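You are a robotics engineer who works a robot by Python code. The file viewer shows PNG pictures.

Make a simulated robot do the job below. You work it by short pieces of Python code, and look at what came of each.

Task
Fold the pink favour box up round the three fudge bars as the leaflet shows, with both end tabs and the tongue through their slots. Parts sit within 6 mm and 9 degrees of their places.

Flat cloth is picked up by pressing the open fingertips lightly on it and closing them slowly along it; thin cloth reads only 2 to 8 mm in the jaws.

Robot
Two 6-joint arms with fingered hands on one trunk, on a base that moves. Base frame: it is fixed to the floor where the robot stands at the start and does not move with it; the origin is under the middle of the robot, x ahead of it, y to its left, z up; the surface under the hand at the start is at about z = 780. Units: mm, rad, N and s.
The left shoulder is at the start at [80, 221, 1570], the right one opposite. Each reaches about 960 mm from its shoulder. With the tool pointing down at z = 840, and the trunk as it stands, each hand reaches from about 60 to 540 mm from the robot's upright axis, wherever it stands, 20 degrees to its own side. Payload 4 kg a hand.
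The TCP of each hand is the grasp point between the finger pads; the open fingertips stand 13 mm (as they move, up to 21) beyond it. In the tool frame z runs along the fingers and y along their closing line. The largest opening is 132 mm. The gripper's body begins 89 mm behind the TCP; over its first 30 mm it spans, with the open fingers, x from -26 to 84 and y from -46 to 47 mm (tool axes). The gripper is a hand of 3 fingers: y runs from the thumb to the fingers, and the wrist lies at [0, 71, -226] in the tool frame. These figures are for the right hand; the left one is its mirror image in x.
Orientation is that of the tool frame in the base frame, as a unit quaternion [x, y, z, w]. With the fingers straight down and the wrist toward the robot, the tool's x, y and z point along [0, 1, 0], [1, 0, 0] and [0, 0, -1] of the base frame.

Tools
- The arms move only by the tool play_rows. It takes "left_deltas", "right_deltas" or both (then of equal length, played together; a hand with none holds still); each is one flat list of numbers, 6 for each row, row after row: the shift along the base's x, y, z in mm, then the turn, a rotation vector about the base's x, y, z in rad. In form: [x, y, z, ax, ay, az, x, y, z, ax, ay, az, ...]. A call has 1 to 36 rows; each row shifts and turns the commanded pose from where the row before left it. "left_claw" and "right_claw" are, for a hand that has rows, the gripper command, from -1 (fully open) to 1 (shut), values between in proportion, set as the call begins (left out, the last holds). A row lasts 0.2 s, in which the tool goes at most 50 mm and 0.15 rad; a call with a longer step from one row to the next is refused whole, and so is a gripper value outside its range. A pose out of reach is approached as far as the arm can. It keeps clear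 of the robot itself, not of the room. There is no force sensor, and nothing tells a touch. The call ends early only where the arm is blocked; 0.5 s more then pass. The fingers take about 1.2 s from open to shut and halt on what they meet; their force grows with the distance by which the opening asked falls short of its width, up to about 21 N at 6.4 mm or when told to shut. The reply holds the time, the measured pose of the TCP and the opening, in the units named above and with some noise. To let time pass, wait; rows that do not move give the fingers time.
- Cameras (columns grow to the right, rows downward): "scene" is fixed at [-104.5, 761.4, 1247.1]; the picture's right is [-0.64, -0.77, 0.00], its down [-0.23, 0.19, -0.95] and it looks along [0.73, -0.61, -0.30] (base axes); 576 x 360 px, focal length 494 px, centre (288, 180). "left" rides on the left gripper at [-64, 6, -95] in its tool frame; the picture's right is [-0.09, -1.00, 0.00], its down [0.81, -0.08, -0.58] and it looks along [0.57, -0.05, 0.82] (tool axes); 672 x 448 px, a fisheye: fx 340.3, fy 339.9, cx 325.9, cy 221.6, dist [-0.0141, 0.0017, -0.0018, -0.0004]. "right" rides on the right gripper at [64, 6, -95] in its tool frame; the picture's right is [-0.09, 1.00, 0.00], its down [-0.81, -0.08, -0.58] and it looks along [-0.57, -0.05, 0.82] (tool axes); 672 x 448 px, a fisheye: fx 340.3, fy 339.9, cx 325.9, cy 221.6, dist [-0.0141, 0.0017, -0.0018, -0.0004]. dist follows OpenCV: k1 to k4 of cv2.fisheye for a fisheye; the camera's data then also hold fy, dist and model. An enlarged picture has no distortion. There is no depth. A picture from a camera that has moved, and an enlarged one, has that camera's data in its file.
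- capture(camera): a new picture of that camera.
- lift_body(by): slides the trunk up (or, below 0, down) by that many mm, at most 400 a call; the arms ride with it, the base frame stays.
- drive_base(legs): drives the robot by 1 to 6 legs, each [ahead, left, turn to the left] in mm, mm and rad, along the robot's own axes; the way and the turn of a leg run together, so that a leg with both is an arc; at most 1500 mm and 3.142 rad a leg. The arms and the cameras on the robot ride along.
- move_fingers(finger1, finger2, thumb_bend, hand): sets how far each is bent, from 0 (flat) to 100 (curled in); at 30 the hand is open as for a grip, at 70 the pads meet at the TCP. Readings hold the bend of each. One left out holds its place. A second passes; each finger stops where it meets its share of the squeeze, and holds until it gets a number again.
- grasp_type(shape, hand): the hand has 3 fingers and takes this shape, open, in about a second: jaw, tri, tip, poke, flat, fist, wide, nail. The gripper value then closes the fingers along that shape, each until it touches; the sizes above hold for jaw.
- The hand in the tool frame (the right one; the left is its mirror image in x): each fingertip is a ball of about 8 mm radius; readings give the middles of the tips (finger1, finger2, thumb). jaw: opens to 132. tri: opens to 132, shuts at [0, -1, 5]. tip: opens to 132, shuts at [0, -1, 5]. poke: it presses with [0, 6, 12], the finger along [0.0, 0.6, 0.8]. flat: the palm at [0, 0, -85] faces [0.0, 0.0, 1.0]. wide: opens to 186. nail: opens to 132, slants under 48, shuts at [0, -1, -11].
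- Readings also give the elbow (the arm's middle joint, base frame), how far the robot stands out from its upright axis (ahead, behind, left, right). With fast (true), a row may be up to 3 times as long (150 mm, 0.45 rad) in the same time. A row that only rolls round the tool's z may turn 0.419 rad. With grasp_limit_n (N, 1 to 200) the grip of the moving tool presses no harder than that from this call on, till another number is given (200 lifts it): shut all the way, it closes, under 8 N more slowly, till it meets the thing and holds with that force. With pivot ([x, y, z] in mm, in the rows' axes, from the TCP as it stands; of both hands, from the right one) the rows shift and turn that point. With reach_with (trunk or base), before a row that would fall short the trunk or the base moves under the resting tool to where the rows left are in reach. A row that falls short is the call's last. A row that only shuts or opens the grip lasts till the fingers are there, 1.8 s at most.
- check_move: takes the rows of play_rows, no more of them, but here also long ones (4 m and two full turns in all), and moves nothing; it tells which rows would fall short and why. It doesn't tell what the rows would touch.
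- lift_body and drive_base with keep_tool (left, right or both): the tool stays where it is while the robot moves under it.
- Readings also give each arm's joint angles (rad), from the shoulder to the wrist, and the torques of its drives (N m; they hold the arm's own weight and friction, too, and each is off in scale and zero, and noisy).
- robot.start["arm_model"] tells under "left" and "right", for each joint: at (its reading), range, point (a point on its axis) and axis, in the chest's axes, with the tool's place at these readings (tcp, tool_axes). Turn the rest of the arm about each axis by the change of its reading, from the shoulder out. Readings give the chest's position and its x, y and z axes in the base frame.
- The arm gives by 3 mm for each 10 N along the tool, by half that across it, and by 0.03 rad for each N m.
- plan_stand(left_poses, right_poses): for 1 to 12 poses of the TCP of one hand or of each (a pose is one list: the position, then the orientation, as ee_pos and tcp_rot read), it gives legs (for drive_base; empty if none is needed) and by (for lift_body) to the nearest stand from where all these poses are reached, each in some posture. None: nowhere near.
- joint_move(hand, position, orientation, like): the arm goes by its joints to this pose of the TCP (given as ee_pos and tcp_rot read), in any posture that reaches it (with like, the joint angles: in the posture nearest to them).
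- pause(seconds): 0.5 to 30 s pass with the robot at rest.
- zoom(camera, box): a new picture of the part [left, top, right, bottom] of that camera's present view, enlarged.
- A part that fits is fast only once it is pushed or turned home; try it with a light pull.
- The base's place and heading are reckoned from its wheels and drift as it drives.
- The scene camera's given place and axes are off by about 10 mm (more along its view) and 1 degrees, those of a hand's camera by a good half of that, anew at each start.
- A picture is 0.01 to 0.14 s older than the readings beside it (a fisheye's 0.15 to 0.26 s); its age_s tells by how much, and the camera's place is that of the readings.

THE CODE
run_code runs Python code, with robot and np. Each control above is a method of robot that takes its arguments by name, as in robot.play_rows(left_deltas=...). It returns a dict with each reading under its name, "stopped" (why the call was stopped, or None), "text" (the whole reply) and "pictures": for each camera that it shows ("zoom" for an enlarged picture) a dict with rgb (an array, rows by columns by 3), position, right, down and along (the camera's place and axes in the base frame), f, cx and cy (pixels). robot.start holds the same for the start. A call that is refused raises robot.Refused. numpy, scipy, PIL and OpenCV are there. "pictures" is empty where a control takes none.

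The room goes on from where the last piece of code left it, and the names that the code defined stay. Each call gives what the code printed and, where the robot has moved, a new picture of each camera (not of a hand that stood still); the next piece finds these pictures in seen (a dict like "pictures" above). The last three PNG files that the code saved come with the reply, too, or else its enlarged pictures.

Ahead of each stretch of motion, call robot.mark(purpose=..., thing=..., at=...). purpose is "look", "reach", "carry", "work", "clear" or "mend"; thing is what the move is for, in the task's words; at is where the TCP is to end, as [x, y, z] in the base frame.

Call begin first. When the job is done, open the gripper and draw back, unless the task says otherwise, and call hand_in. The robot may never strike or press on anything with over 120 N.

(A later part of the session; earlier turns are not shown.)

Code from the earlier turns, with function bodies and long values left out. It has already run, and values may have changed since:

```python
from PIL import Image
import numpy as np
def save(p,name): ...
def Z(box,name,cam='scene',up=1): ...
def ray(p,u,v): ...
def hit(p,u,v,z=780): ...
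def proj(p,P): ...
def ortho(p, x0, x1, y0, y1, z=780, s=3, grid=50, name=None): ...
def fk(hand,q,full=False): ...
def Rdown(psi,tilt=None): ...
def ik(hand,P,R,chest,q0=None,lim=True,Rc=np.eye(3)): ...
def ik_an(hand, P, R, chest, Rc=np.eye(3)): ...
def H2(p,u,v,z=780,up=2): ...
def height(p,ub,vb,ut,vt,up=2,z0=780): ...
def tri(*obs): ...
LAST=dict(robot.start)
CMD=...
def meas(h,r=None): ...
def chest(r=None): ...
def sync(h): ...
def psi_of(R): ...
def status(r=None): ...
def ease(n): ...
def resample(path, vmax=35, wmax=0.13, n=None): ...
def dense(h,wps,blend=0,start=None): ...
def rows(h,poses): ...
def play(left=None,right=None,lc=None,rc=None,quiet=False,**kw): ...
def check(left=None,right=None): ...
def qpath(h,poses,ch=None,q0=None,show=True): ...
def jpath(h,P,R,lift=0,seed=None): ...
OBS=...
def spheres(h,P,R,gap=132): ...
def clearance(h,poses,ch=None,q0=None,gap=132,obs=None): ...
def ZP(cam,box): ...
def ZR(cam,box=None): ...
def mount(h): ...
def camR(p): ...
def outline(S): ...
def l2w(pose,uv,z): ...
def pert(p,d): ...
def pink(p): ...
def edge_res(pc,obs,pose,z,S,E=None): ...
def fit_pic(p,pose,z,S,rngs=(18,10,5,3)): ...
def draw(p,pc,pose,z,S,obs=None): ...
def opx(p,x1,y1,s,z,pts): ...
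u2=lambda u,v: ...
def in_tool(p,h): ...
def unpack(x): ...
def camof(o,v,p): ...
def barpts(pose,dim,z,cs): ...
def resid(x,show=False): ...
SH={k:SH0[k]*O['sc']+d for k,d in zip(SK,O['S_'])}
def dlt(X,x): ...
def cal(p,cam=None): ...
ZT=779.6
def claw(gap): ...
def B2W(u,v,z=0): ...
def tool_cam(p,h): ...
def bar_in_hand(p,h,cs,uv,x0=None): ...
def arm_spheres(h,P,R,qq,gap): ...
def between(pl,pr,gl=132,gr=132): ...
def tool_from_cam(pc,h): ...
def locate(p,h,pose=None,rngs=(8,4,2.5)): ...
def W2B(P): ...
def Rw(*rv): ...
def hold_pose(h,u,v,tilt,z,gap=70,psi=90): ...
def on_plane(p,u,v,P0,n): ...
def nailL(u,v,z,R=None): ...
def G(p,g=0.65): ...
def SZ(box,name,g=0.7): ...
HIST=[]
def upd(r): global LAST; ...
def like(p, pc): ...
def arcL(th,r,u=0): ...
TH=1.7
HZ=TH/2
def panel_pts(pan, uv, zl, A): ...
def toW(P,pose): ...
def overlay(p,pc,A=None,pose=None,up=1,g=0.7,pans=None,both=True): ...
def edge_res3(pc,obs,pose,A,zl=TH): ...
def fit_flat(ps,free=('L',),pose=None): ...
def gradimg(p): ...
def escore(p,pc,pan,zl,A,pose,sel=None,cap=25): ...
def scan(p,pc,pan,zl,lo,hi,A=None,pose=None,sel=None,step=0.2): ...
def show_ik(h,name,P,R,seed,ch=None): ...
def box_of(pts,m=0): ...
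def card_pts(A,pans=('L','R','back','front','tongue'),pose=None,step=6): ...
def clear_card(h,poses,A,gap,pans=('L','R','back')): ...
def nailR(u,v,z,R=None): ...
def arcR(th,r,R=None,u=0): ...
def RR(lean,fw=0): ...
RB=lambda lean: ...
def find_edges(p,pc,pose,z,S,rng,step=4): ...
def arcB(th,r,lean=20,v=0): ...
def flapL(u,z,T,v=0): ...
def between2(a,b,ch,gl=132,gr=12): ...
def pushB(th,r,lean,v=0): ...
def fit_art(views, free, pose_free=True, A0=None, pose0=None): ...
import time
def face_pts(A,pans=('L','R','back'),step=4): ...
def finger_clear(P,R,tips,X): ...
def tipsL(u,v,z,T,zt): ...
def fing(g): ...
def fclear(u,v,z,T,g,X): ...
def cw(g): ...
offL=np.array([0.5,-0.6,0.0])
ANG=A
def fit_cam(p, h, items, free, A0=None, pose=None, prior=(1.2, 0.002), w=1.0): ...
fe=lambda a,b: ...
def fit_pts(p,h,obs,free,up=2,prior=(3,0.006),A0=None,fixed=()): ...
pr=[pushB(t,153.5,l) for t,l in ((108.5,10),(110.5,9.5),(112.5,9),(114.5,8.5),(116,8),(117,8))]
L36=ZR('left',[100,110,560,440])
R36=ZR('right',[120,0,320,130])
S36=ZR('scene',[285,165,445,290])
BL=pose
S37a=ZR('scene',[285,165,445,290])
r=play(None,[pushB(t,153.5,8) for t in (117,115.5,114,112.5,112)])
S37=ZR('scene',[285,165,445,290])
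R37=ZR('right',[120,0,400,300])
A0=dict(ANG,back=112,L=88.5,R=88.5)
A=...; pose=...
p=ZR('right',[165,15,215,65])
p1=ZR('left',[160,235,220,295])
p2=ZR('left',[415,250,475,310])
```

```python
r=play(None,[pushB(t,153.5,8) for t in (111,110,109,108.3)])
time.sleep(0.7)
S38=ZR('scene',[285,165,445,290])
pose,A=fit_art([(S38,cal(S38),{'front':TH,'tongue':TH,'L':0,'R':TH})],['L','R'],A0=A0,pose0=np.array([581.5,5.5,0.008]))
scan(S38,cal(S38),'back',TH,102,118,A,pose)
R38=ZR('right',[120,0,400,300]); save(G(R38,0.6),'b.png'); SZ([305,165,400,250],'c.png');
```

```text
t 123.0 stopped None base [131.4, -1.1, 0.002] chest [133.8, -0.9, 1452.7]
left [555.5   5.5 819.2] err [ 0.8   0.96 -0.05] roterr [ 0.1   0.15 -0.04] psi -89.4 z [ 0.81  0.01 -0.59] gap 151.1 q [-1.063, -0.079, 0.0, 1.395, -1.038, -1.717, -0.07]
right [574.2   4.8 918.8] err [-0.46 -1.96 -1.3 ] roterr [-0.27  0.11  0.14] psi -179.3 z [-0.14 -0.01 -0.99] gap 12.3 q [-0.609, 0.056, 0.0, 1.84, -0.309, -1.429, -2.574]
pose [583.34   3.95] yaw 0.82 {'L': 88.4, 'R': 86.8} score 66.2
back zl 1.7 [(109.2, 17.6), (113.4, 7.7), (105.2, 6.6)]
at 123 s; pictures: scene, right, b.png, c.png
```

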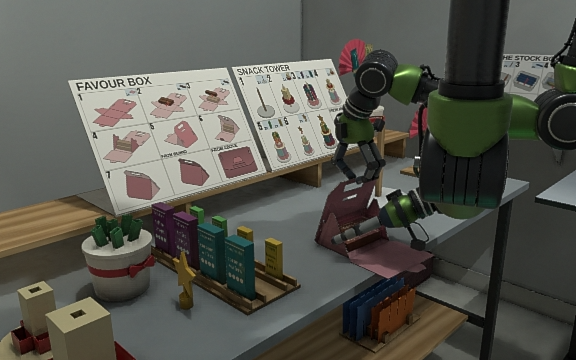

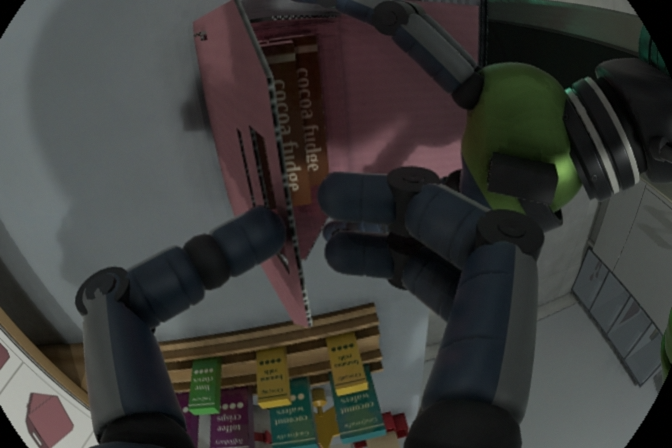

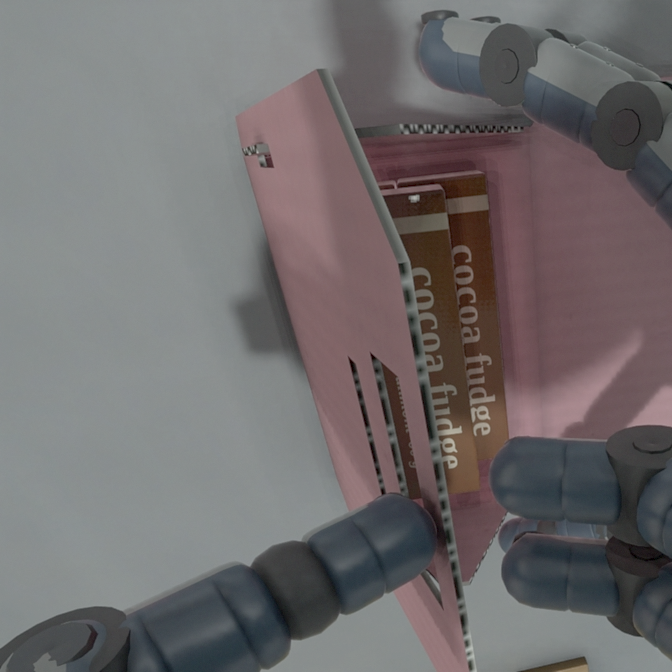

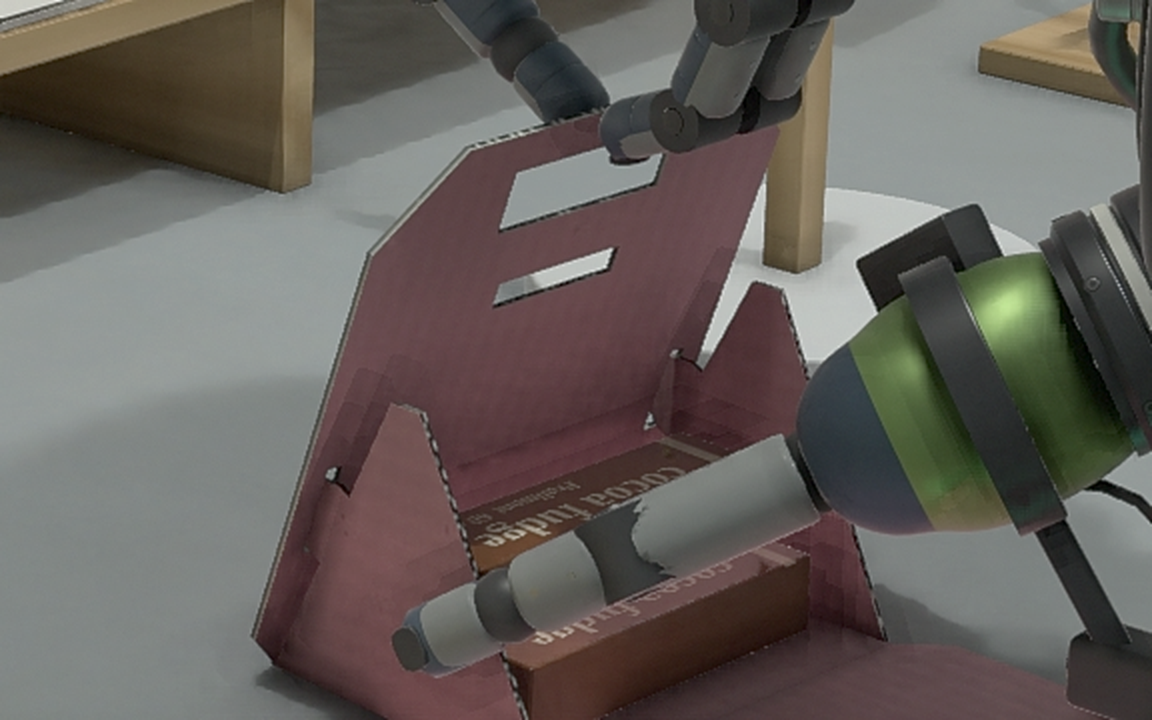

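```python
BL=pose.copy(); yaw=np.degrees(BL[2]); offR=np.array([0.3,1.2,1.0])
print(pushB(109.2,153.5,8)[0],CMD['right'][0])
r=play(None,[pushB(t,153.5,8) for t in (108,107,106,105.2)])
time.sleep(1.0)
S39=ZR('scene',[285,165,445,290])
scan(S39,cal(S39),'back',TH,100,118,A,pose)
R39=ZR('right',[150,0,400,300]); save(G(R39,0.6),'b.png'); SZ([305,165,400,250],'c.png');
p=ZR('right',[235,185,335,285]); save(G(p,0.6),'a.png')
```

```text
[575.81   5.04 919.67] [574.66   6.76 920.1 ]
t 124.2 stopped None base [131.4, -1.1, 0.002] chest [133.8, -0.9, 1452.7]
left [555.5   5.5 819.2] err [ 0.8   0.96 -0.05] roterr [ 0.1   0.15 -0.04] psi -89.4 z [ 0.81  0.01 -0.59] gap 151.1 q [-1.063, -0.079, 0.0, 1.395, -1.038, -1.717, -0.07]
right [587.5   4.1 920.6] err [ 1.25 -1.09 -1.58] roterr [-0.19  0.19 -0.08] psi -179.3 z [-0.14 -0.01 -0.99] gap 12.3 q [-0.59, 0.079, 0.0, 1.815, -0.3, -1.424, -2.592]
back zl 1.7 [(105.0, 17.3), (113.8, 7.5), (113.0, 6.8)]
at 124 s; pictures: scene, right, b.png, c.png, a.png
```

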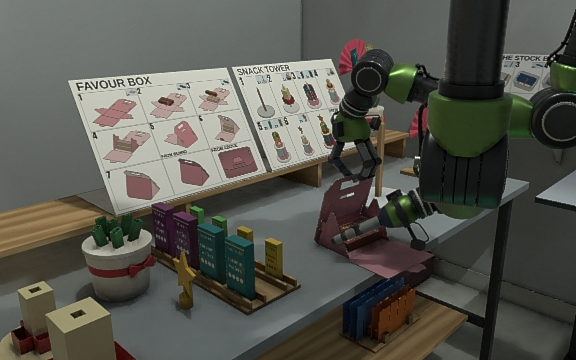

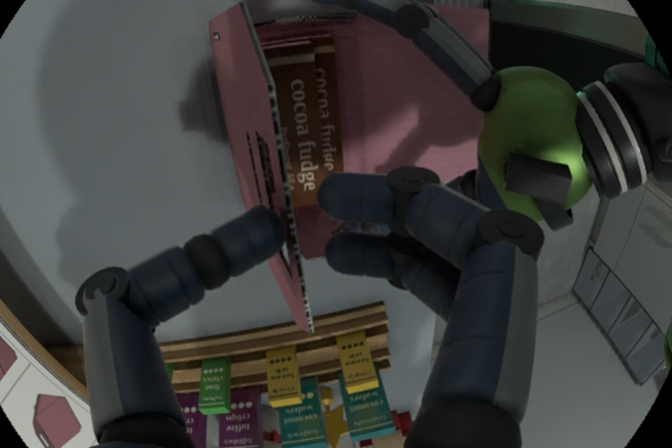

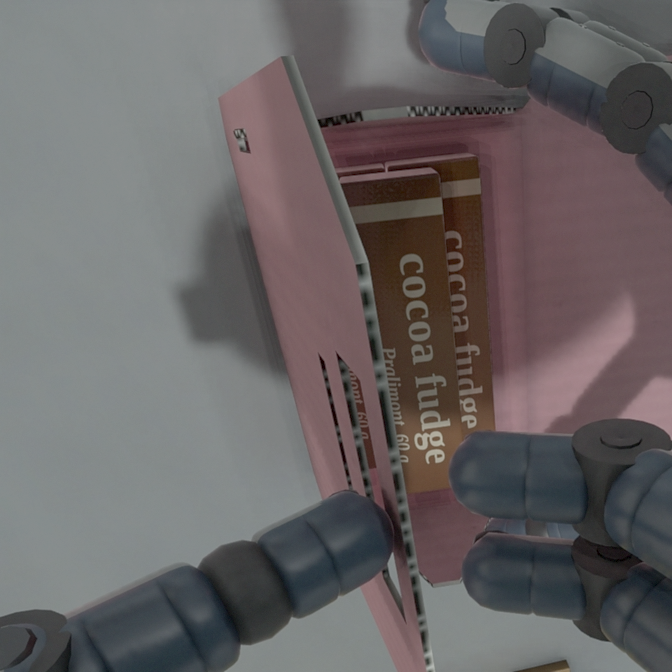

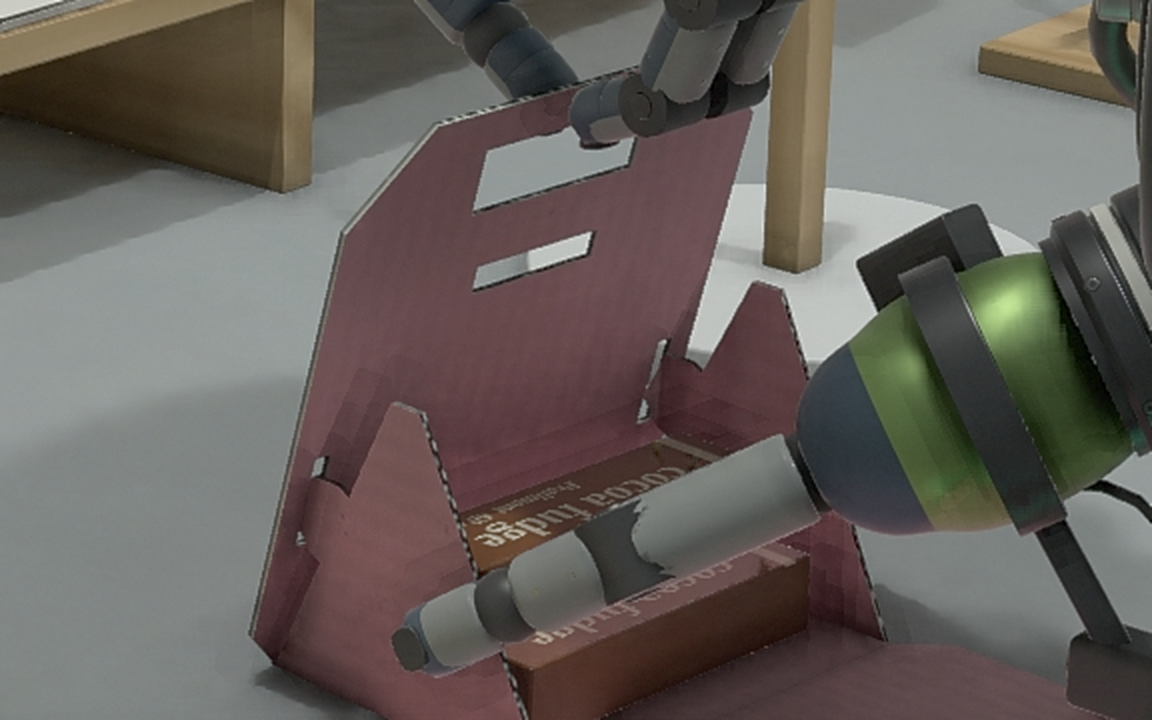

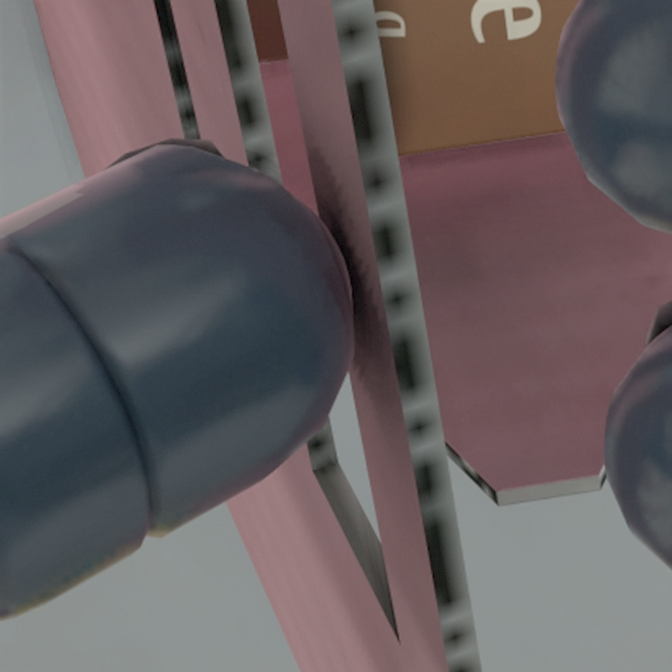

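```python
print(ANG,BL,ZT)
print(CMD)
status()
```

```text
{'L': 90, 'R': 90, 'back': 116.9, 'front': 0, 'tongue': 0} [583.34   3.95   0.01] 779.6
{'left': [array([554.7 ,   4.54, 819.25]), array([[ 0.59,  0.01,  0.81],
       [ 0.01, -1.  ,  0.01],
       [ 0.81,  0.  , -0.59]])], 'right': [array([586.25,   5.19, 922.18]), array([[ 0.01, -0.99, -0.14],
       [-1.  , -0.01, -0.  ],
       [ 0.  ,  0.14, -0.99]])]}
t 124.2 stopped None base [131.4, -1.1, 0.002] chest [133.8, -0.9, 1452.7]
left [555.5   5.5 819.2] err [ 0.8   0.96 -0.05] roterr [ 0.1   0.15 -0.04] psi -89.4 z [ 0.81  0.01 -0.59] gap 151.1 q [-1.063, -0.079, 0.0, 1.395, -1.038, -1.717, -0.07]
right [587.5   4.1 920.6] err [ 1.25 -1.09 -1.58] roterr [-0.19  0.19 -0.08] psi -179.3 z [-0.14 -0.01 -0.99] gap 12.3 q [-0.59, 0.079, 0.0, 1.815, -0.3, -1.424, -2.592]
at 124 s; pictures: none, as the robot has not moved
```

```python
print(SH,HZ,TH,OBS)
p=SZ([255,155,495,305],'s0.png')
pl=ZR('left'); Image.fromarray(G(pl,0.7)).resize((1008,672),Image.LANCZOS).save('l0.png')
pr=ZR('right'); Image.fromarray(G(pr,0.7)).resize((1008,672),Image.LANCZOS).save('r0.png')
```

```text
{'a': np.float64(49.9688305578963), 'b': np.float64(65.27752142086541), 'W': np.float64(76.31274510965598), 'cb': np.float64(62.1830118511334), 'ub': np.float64(185.31417134340867), 'top': np.float64(210.48680684796633), 'tw': np.float64(50.9998878379172), 'h0': np.float64(179.4312963112498), 'h1': np.float64(198.2283688420377), 'hw': np.float64(29.80469020194285), 't0': np.float64(153.89088767484137), 't1': np.float64(161.8230425105944), 'sw': np.float64(22.409737894992553), 's0': np.float64(88.91111898643824), 's1': np.float64(115.72672297818997), 'sv0': np.float64(62.50268954684071), 'sv1': np.float64(67.67619561015023), 'ta': np.float64(48.32635516347026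), 'tv': np.float64(152.32135496882742), 'tu': np.float64(4.786214893538544), 'p1u': np.float64(31.48645865308732), 'p1v': np.float64(99.76085275826533), 'p2u': np.float64(36.224310080168856), 'p2v': np.float64(103.2296665113914), 'p3u': np.float64(40.418015652312), 'p3v': np.float64(109.4104779862847), 'p4u': np.float64(33.392036206798146), 'p4v': np.float64(123.77502128672256), 'p5u': np.float64(25.514069319377644), 'p5v': np.float64(124.11118141660933), 'p6u': np.float64(20.31344198561739), 'p6v': np.float64(122.13591843708876), 'cf': np.float64(62.00050678887444), 'uf': np.float64(159.01481083070675), 'gw': np.float64(21.576989434270338), 'g1': np.float64(167.5718251181681), 'g2': np.float64(180.9536572229091), 'gt': np.float64(14.432075659433073)} 0.85 1.7 {'pole': ([692, -252, 780], [716, -228, 1025]), 'disc': ([620, -325, 780], [795, -160, 797]), 'sticks': ([580, -700, 780], [850, -500, 1030]), 'shelf': ([900, -380, 780], [1100, 700, 885]), 'leaflet': ([915, -450, 880], [1100, 500, 1150]), 'small': ([540, 236, 780], [850, 285, 860]), 'big': ([500, 320, 780], [850, 375, 902]), 'star': ([540, 400, 780], [590, 470, 905]), 'pot': ([640, 410, 780], [790, 550, 945]), 'towers': ([430, 560, 780], [700, 700, 915]), 'shelfR': ([918, -700, 780], [1100, -380, 885]), 'rackL': ([510, 232, 780], [850, 375, 806])}
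at 124 s; pictures: s0.png, l0.png, r0.png
```

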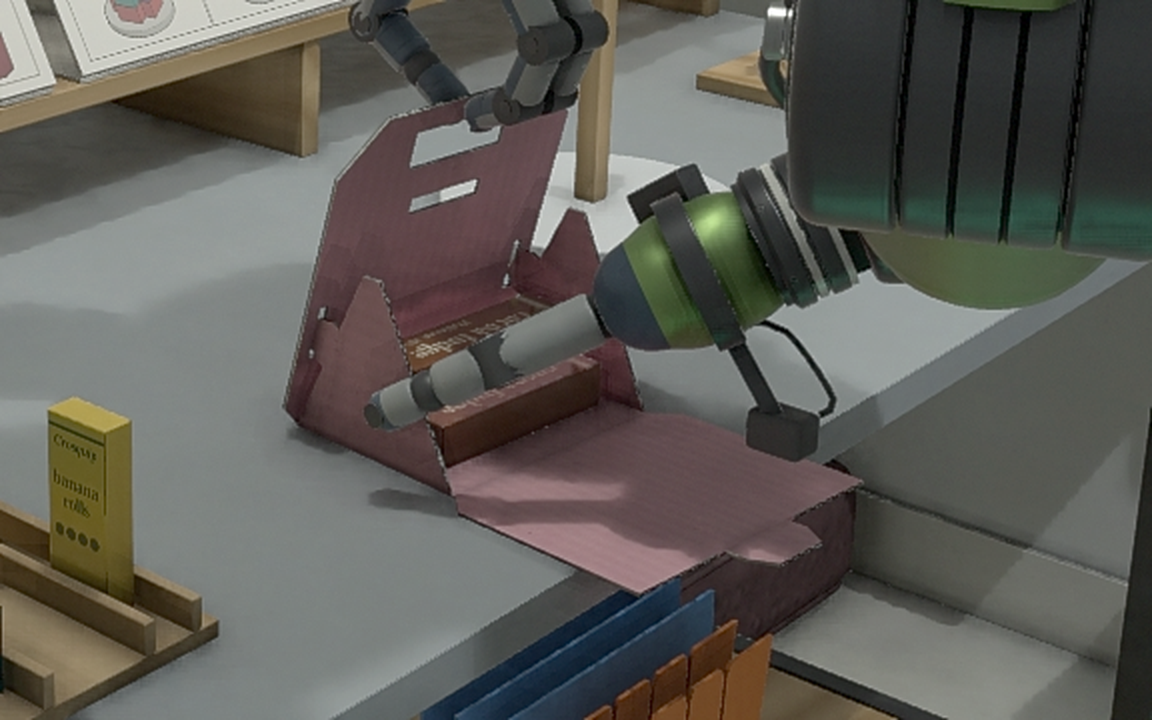

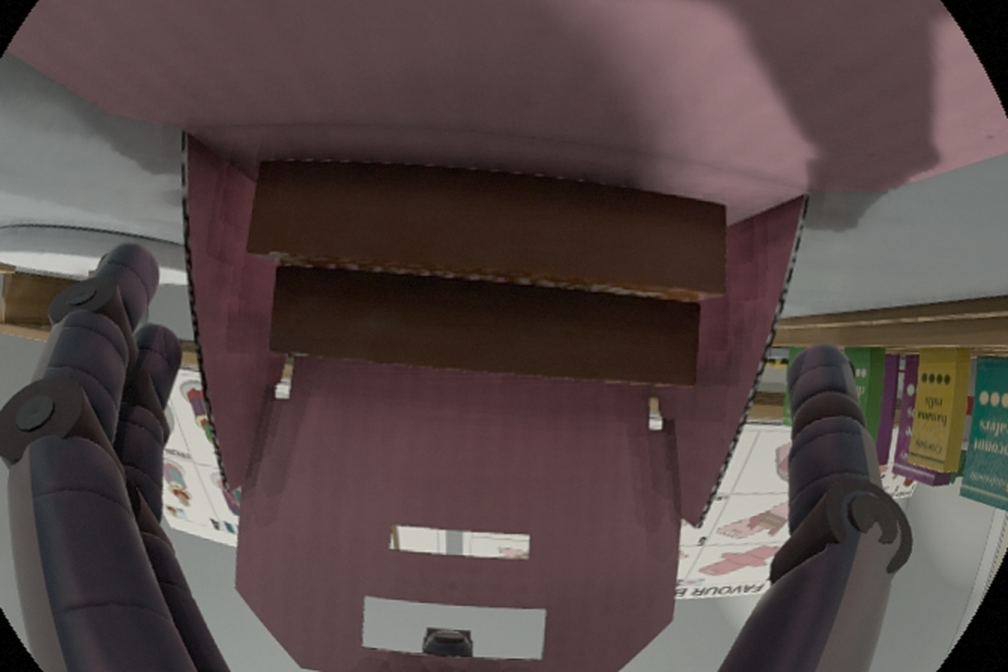

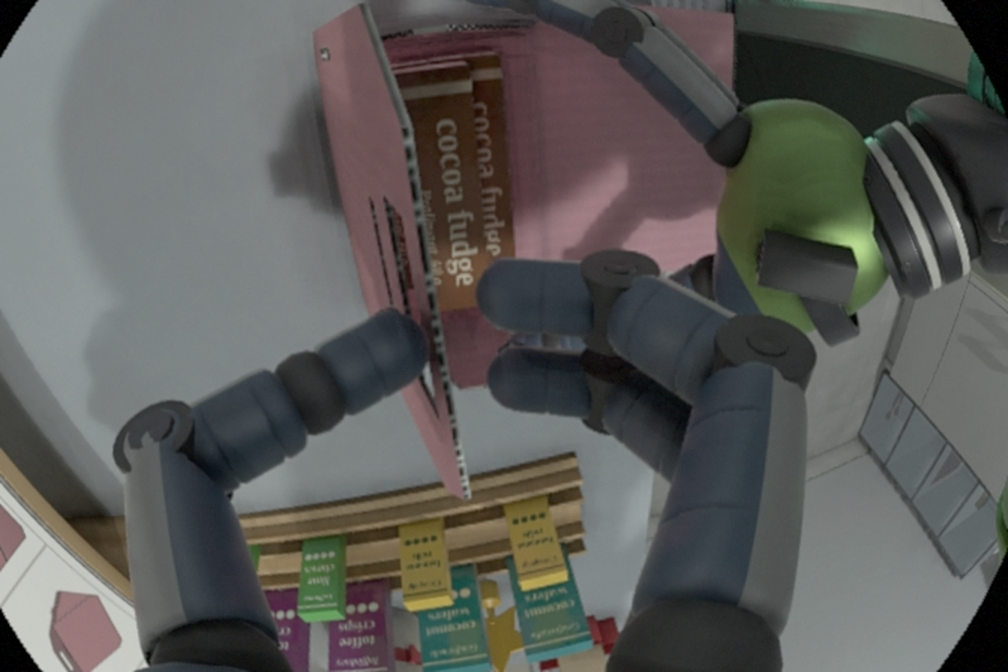

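```python
p=ZR('scene'); Image.fromarray(G(p,0.8)).resize((1152,720),Image.LANCZOS).save('s0.png')
p=SZ([160,100,320,200],'s1.png',0.9)
p=SZ([300,195,396,255],'s2.png',0.6)
import os,glob
print(sorted(glob.glob('*.png')), os.getcwd())
```

```text
['a.png', 'b.png', 'c.png', 'l0.png', 'r0.png', 's0.png', 's1.png', 's2.png'] /workdir/runs/start0
at 124 s; pictures: s0.png, s1.png, s2.png
```

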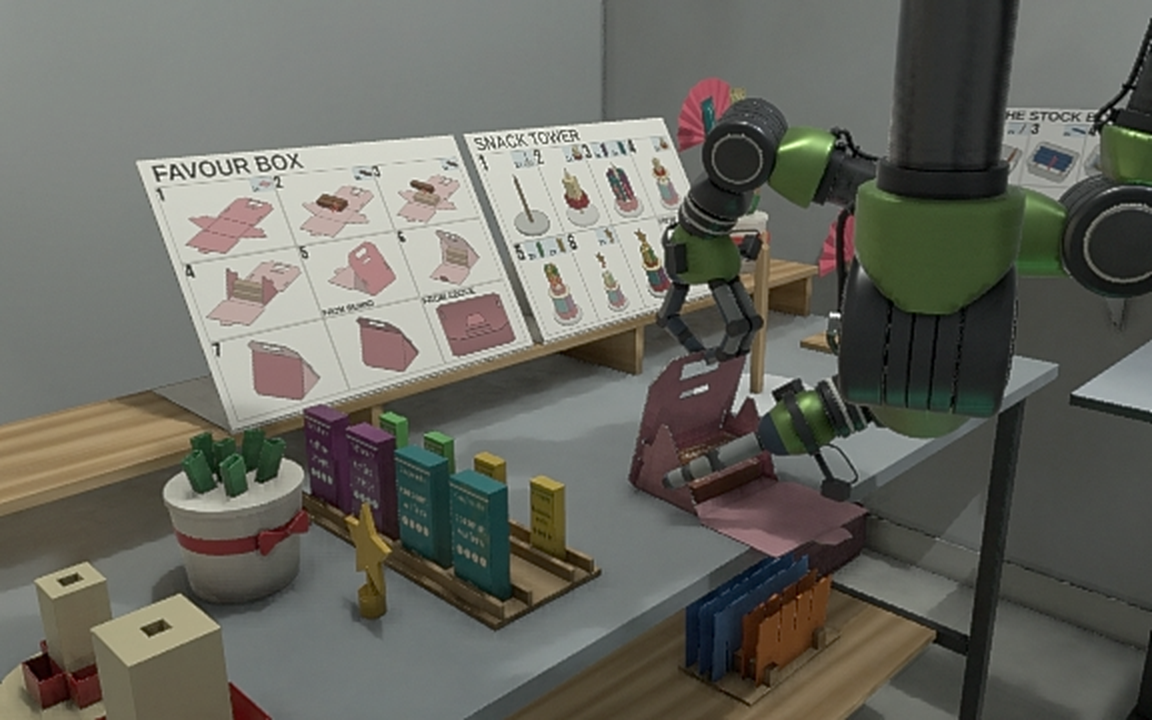

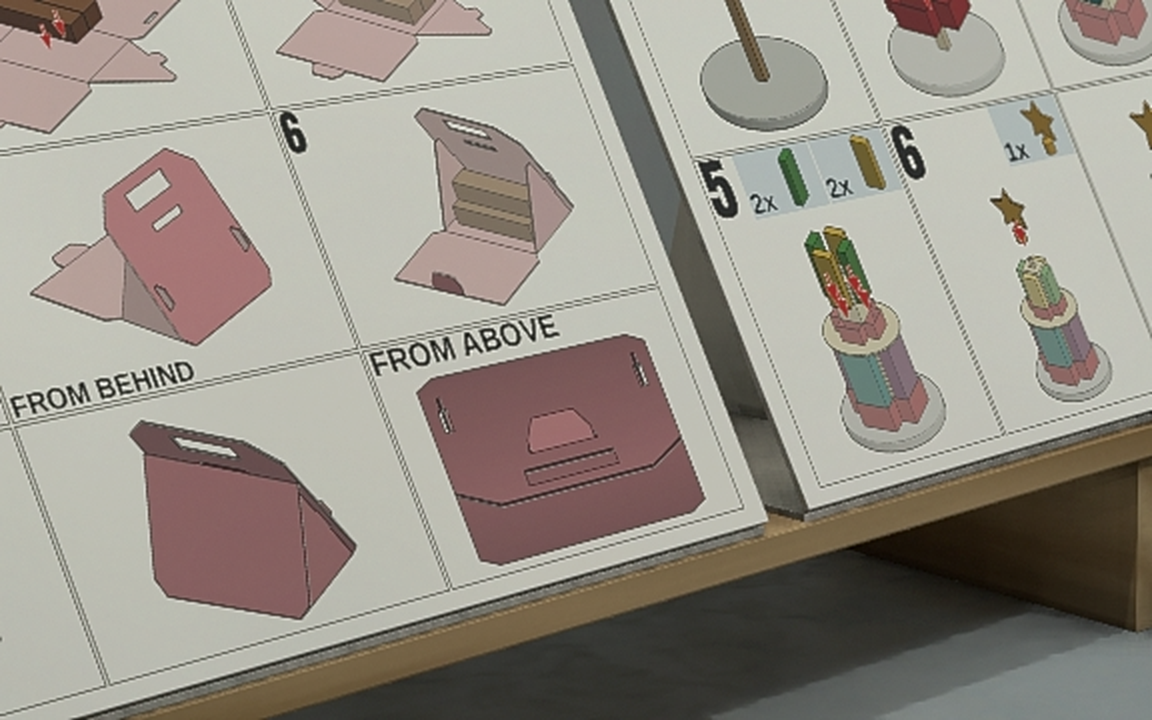

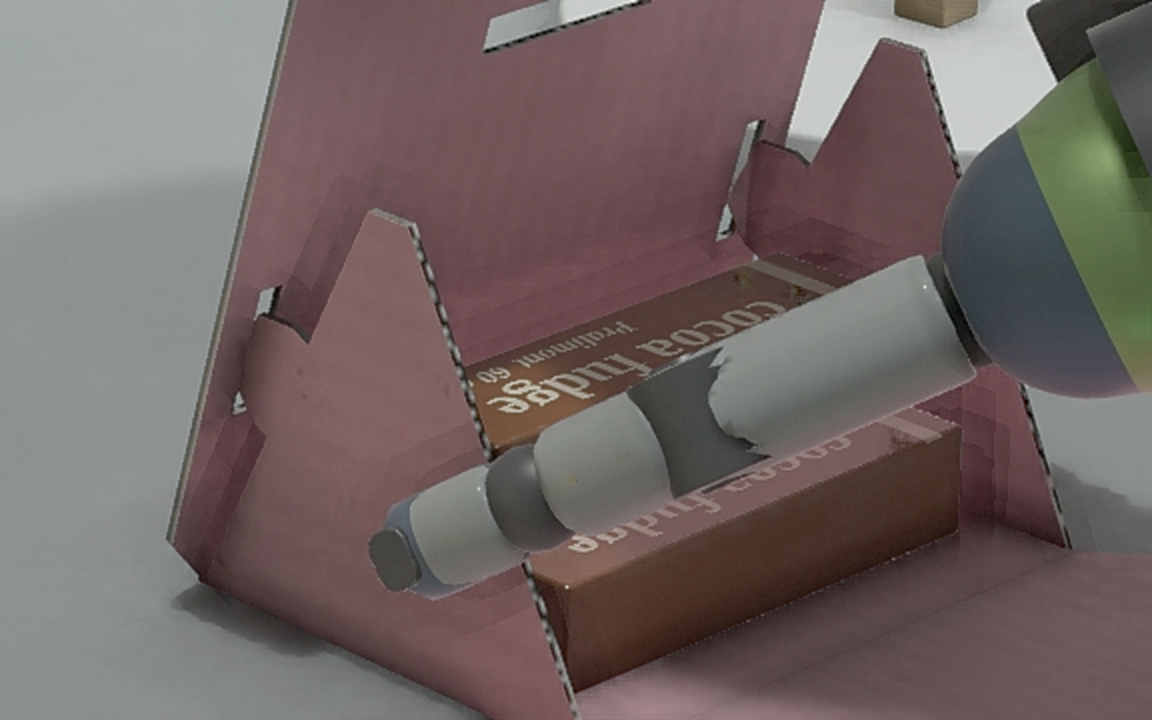

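```python
seen_=set()
for r in HIST:
    for h in ('left','right'):
        k=(r[h+'_shape'],tuple(r[h+'_bend']))
        if k in seen_: continue
        seen_.add(k); print(r['time_s'],h,r[h+'_shape'],r[h+'_finger_gap'],r[h+'_bend'],r[h+'_fingertips'])
for j in robot.start['arm_model']['left']['joints'] if 'joints' in robot.start['arm_model']['left'] else [robot.start['arm_model']['left']]: print(j)
print(robot.start['stands out'])
```

```text
56.2 left nail 40.1 [62.0, 62.0, 48.0] [[-11.6, 27.4, -11.4], [11.9, 27.8, -10.9], [-0.3, -29.2, -12.3]]
56.2 right jaw 70.7 [49.0, 49.0, 49.0] [[12.6, 42.8, 5.5], [-11.5, 43.3, 5.0], [0.2, -44.5, 4.3]]
57.7 left nail 39.8 [62.0, 61.0, 48.0] [[-11.6, 27.4, -11.4], [12.2, 29.0, -10.4], [-0.3, -29.2, -12.3]]
62.0 left nail 40.9 [60.0, 62.0, 48.0] [[-11.0, 31.4, -11.2], [11.7, 28.1, -10.8], [-0.3, -29.2, -12.3]]
63.9 left nail 40.1 [61.0, 62.0, 48.0] [[-11.7, 28.4, -11.5], [11.7, 28.1, -10.8], [-0.3, -29.2, -12.3]]
63.9 right jaw 70.3 [49.0, 49.0, 48.0] [[11.8, 42.5, 5.6], [-11.5, 43.3, 5.0], [0.3, -44.8, 3.7]]
70.3 right nail 131.7 [31.0, 30.0, 30.0] [[12.0, 71.8, 7.0], [-11.8, 73.5, 5.8], [0.7, -74.0, 5.1]]
76.3 left nail 70.0 [49.0, 49.0, 48.0] [[-11.9, 42.7, 4.1], [12.0, 42.1, 4.1], [0.0, -44.5, 3.2]]
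94.2 right nail 12.4 [72.0, 72.0, 53.0] [[11.4, 12.7, -10.4], [-11.7, 13.9, -11.2], [-0.1, -15.1, -12.2]]
95.2 right nail 12.8 [72.0, 72.0, 52.0] [[12.2, 14.1, -11.0], [-11.7, 13.9, -11.2], [-0.1, -15.1, -12.2]]
106.9 left wide 181.8 [5.0, 4.0, 27.0] [[-12.4, 99.8, -11.0], [12.0, 101.5, -12.0], [0.2, -100.2, -12.7]]
108.8 left wide 184.7 [3.0, 1.0, 20.0] [[-11.5, 101.2, -12.2], [12.7, 102.9, -12.9], [-0.2, -104.1, -14.6]]
109.8 left wide 164.0 [21.0, 22.0, 33.0] [[-12.1, 84.0, -1.6], [11.6, 83.6, -2.2], [-0.1, -82.1, -2.0]]
110.9 left wide 127.0 [32.0, 33.0, 31.0] [[-11.9, 71.3, 5.9], [12.1, 68.8, 5.3], [-0.5, -71.4, 5.4]]
111.6 left wide 130.2 [30.0, 31.0, 30.0] [[-11.5, 73.8, 5.7], [12.5, 72.4, 5.1], [0.1, -75.4, 3.7]]
113.4 left wide 131.3 [29.0, 30.0, 27.0] [[-12.2, 75.1, 3.8], [11.7, 73.5, 6.1], [0.4, -76.8, 3.8]]
115.6 left wide 133.1 [29.0, 30.0, 30.0] [[-12.2, 75.1, 3.8], [12.0, 74.2, 6.0], [-0.5, -76.6, 3.2]]
119.3 left wide 129.1 [29.0, 30.0, 31.0] [[-12.2, 75.1, 3.8], [11.9, 73.6, 4.4], [0.2, -76.3, 3.1]]
120.3 left wide 152.0 [21.0, 21.0, 31.0] [[-12.0, 83.9, -0.9], [12.2, 84.0, -0.7], [-0.1, -86.9, -2.3]]
{'at': [0.71384, 0.5592, 0.0, 0.92171, -0.47909, -1.99753, -0.79831], 'range': [[-1.8675, 1.8675], [-1.15192, 2.16421], [0.0, 0.0], [0.03491, 2.56563], [-2.86234, 2.86234], [-2.00713, 2.00713], [-3.00197, 3.00197]], 'point': [[74.7, 219.5, 104.2], [75.0, 219.6, 0.6], [120.4, 258.7, -94.6], [250.6, 371.1, -296.5], [330.6, 440.3, -343.8], [505.7, 592.0, -364.0], [461.0, 592.0, -417.9]], 'axis': [[-0.0032, -0.0008, 1.0], [0.6547, -0.7558, 0.0015], [0.0, 0.0, 0.0], [0.6547, -0.7558, 0.0015], [-0.7531, -0.6522, 0.0869], [0.5512, -0.6975, -0.4579], [0.6387, -0.0004, 0.7695]], 'slides': [False, False, False, False, False, False, False], 'tcp': [436.3, 592.1, -590.0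], 'tool_axes': [[-0.0002, 1.0, 0.0007], [1.0, 0.0002, 0.0054], [0.0054, 0.0007, -1.0]]}
[746.0, 290.0, 650.0, 331.0]
at 124 s; pictures: none, as the robot has not moved
```

```python
ANG.update(L=88,R=88,back=105.0)
ps=ZR('scene',[285,165,445,290]); pcs=cal(ps)
pose,A=fit_art([(ps,pcs,{'front':TH,'tongue':TH,'back':TH,'R':TH,'L':0})],['back','L','R','front'])
Image.fromarray(overlay(ps,pcs,A,pose,up=2)).save('s0.png')
pl=ZR('left'); pcl=cal(pl)
Image.fromarray(overlay(pl,pcl,A,pose,up=2,both=False)).save('l0.png')
RT=lambda T,psi=180,yw=0: Rw(0,0,yaw+yw)@Rw(0,-T,0)@Rdown(psi)
print('yaw',yaw)
q0=np.array(LAST['left_joint angles'])
for nm,P,R in [('tongue T32',B2W(-152,0,-4),RT(32)),('tongue T18',B2W(-148,0,-8),RT(18)),('tongue T-8',B2W(-143,0,4),RT(-8)),('front start',B2W(-150,0,-20),RT(55,-90)),('front start45',B2W(-150,0,-20),RT(45,-90)),('front end',B2W(-20,0,85),RT(55,-90))]:
    q=show_ik('left',nm,P,R,q0)
    print('   wrist',np.round(P+R@np.array([0,71,-226])))
```

```text
pose [582.24   4.98] yaw 0.49 {'back': 104.4, 'L': 88.8, 'R': 86.7, 'front': 0.6} score 86.2
yaw 0.8246780630573408
left tongue T32 [431.   2. 776.] err 0.0 [-1.38 -0.32  1.53 -1.33 -1.3  -1.27]
   wrist [251.  -1. 930.]
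left tongue T18 [435.   2. 772.] err 0.0 [-1.19 -0.33  1.65 -1.06 -1.13 -1.54]
   wrist [298.  -0. 965.]
left tongue T-8 [440.   2. 784.] err 0.0 [-0.85 -0.23  1.73 -0.45 -1.15 -2.17]
   wrist [ 402.    1. 1017.]
left front start [433.   2. 760.] err 0.0 [-1.44 -0.09  1.19 -0.83 -1.88  0.32]
   wrist [249. -72. 889.]
left front start45 [433.   2. 760.] err 0.0 [-1.35 -0.12  1.33 -0.76 -1.87  0.12]
   wrist [275. -72. 919.]
left front end [563.   4. 865.] err 0.0 [-1.04 -0.1   1.54 -1.07 -1.76 -0.18]
   wrist [379. -70. 994.]
at 124 s; pictures: s0.png, l0.png
```

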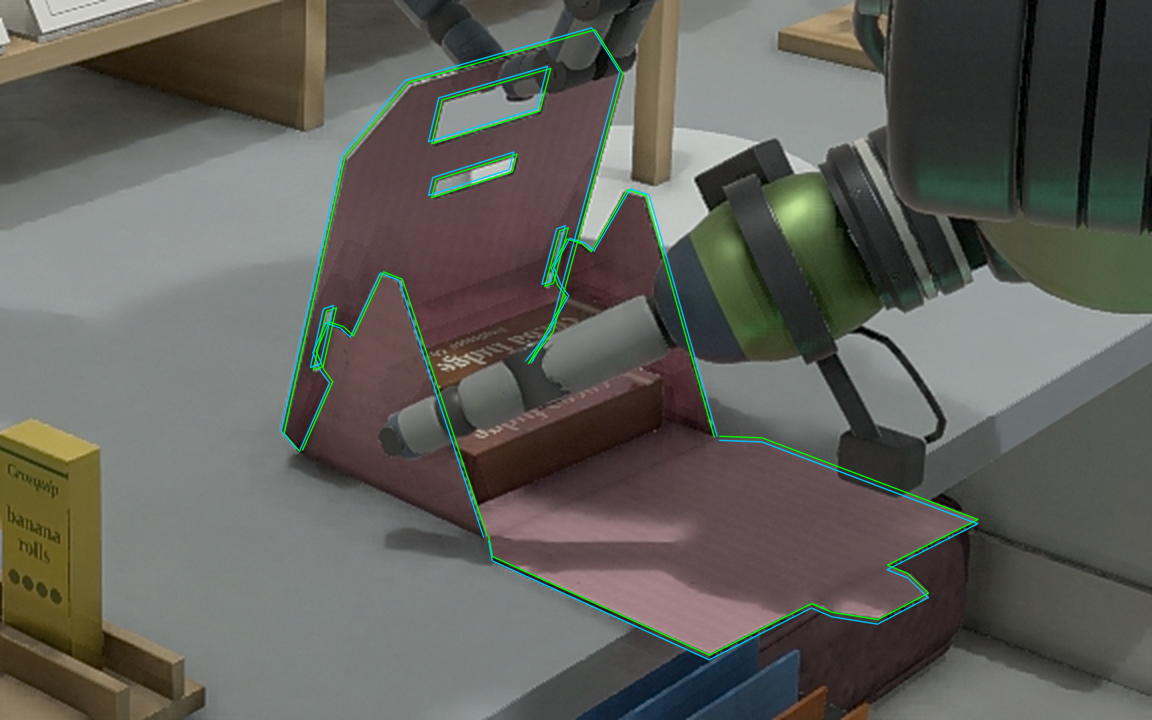

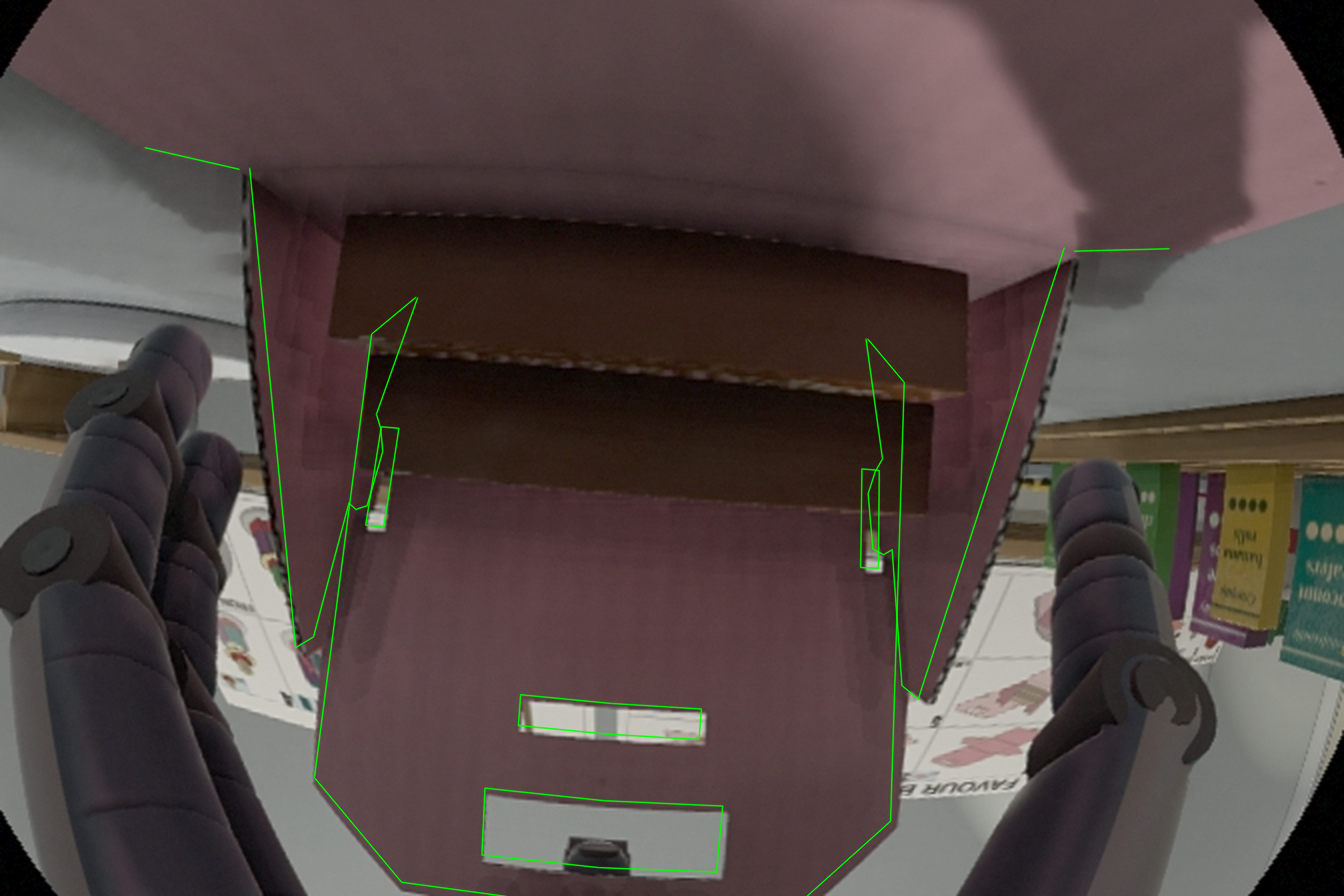

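```python
BL=np.array([582.4,5.0,np.radians(0.55)]); yaw=0.55
UC=-SH['uf']
FB=np.array([0,27.8,-11.0]); TN=np.array([0,-28.5,-0.7])
def fing(x,z,T,v=0):
    R=RT(T); return (B2W(UC+x,v,z)-R@FB+offL,R)
def thum(x,z,T,v=0):
    R=RT(T); return (B2W(UC+x,v,z)-R@TN+offL,R)
def rep(pose):
    P,R=pose; f=W2B(P-offL+R@FB); t=W2B(P-offL+R@TN); c=np.array([f[0]-UC,f[2]-0.85]); n=np.linalg.norm(c)
    return 'finger (%.1f,%.1f) thumbnail (%.1f,%.1f) rho %.0f s %.1f'%(f[0]-UC,f[2],t[0]-UC,t[2],np.degrees(np.arctan2(c[1],-c[0])+np.arcsin(min(1,8.85/n))),np.sqrt(max(0,n*n-8.85**2)))
for T in (28.4,22,18,12,6,0,-5,-7): print(T,rep(thum(43.5,1.7,T)))
w1=(B2W(-95,0,62),RT(50,-95)); w2=(B2W(-165,0,52),RT(30,180))
pL=resample(dense('left',[w1,w2],blend=30),35,0.14)
pR=[pushB(t,153.5,8) for t in 105+(117.3-105)*ease(8)]
print(len(pL)); print(CMD['right'][0],pR[0][0],pR[-1][0])
A117=dict(ANG,back=117,L=88,R=88,front=0,tongue=0)
clear_card('left',pL,A117,152,pans=('L','R','back','front','tongue'))
between(pL,pR,152,12); clearance('left',pL,gap=152)
rest=[fing(-36,-13,29),thum(43.5,5.7,28.4),thum(43.5,1,15),thum(43.5,1,0),thum(43.5,1,-6),fing(6,22,-5)]
between(rest,[pR[-1]],40,12)
check(left=(pL+rest+[(B2W(-190,0,10),RT(30,180)),(B2W(-190,0,-10),RT(45,-135)),(B2W(-165,0,-20),RT(55,-90))]),right=pR)
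```

```text
28.4 finger (-10.9,-16.0) thumbnail (43.5,1.7) rho -31 s 18.0
22 finger (-12.6,-9.8) thumbnail (43.5,1.7) rho -8 s 13.9
18 finger (-13.2,-5.9) thumbnail (43.5,1.7) rho 10 s 11.9
12 finger (-13.7,0.1) thumbnail (43.5,1.7) rho 37 s 10.5
6 finger (-13.6,6.1) thumbnail (43.5,1.7) rho 59 s 11.5
0 finger (-12.8,12.0) thumbnail (43.5,1.7) rho 72 s 14.5
-5 finger (-11.7,16.9) thumbnail (43.5,1.7) rho 80 s 17.7
-7 finger (-11.1,18.8) thumbnail (43.5,1.7) rho 83 s 19.2
15
[586.25   5.19 922.18] [584.04   6.21 921.92] [554.4    5.93 912.39]
   to card [8, 21, 27, 22, 16, 12, 7, 13, 18, 18, 22, 30, 37, 42, 45]
   between arms [46, 37, 32, 35, 40, 45, 50, 51, 45, 39, 36, 36, 38, 42, 44]
left qmin [-1.42 -0.39  1.42 -1.27 -1.85 -1.44] qmax [-1.08 -0.09  1.78 -1.02 -1.37 -0.09] maxerr 0.0 last [-1.42 -0.39  1.78 -1.25 -1.37 -1.44  0.  ]
   clear {}
   between arms [109, 88, 65, 29, 19, 4]
every row is in reach
left fingertips at the last pose, as now bent (base frame): [[411.0, -80.0, 750.0], [426.0, -80.0, 769.0], [416.0, 90.0, 760.0]]
right fingertips at the last pose, as now bent (base frame): [[543.0, -7.0, 925.0], [543.0, 17.0, 925.0], [572.0, 5.0, 922.0]]
at 124 s; pictures: scene
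```

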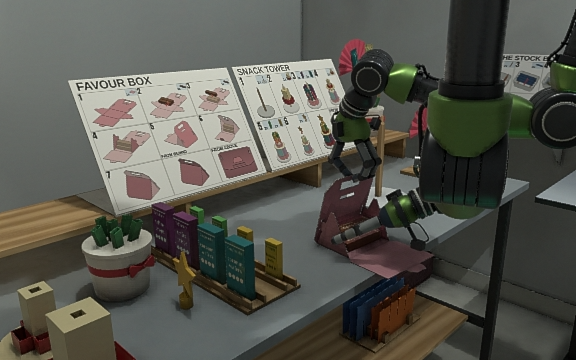

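```python
pR=[pushB(t,153.5,8+4*e) for t,e in zip(105+(117.0-105)*ease(9),ease(9))]
robot.mark(purpose='reach',thing='tongue of the favour box (the right hand holds the back panel home)',at=[float(x) for x in pL[-1][0]])
r=play(left=pL,right=pR)
r=upd(robot.grasp_type(shape='nail',hand='left')); print(r['left_fingertips'],r['left_finger_gap'])
import time; time.sleep(0.4)
ANG.update(back=116.5)
ps=ZR('scene',[285,165,445,290]); pcs=cal(ps)
pose,A=fit_art([(ps,pcs,{'front':TH,'tongue':TH,'back':TH,'R':TH,'L':0})],['back','L','R','front'])
Image.fromarray(overlay(ps,pcs,A,pose,up=2)).save('s0.png')
pl=ZR('left'); pcl=cal(pl)
Image.fromarray(overlay(pl,pcl,A,pose,up=2,both=False)).save('l0.png')
```

```text
t 127.7 stopped None base [131.4, -1.1, 0.002] chest [133.1, 0.3, 1452.8]
left [417.8   4.4 831.5] err [ 0.39  0.98 -0.1 ] roterr [-0.34  0.26 -0.22] psi -179.5 z [ 0.5  -0.   -0.87] gap 151.0 q [-1.428, -0.394, 0.0, 1.78, -1.246, -1.377, -1.436]
right [554.9   5.7 913.8] err [ 0.42 -0.23 -0.1 ] roterr [-0.12 -0.15 -0.13] psi -179.6 z [-0.21 -0.   -0.98] gap 12.3 q [-0.614, 0.044, 0.0, 1.843, -0.276, -1.477, -2.566]
[[-11.3, 74.2, 5.3], [12.3, 74.5, 5.1], [0.1, -76.2, 4.1]] 131.8
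pose [581.56   5.4 ] yaw 0.72 {'back': 116.5, 'L': 88.4, 'R': 86.4, 'front': 0.6} score 81.6
at 129 s; pictures: scene, right, left, s0.png, l0.png
```

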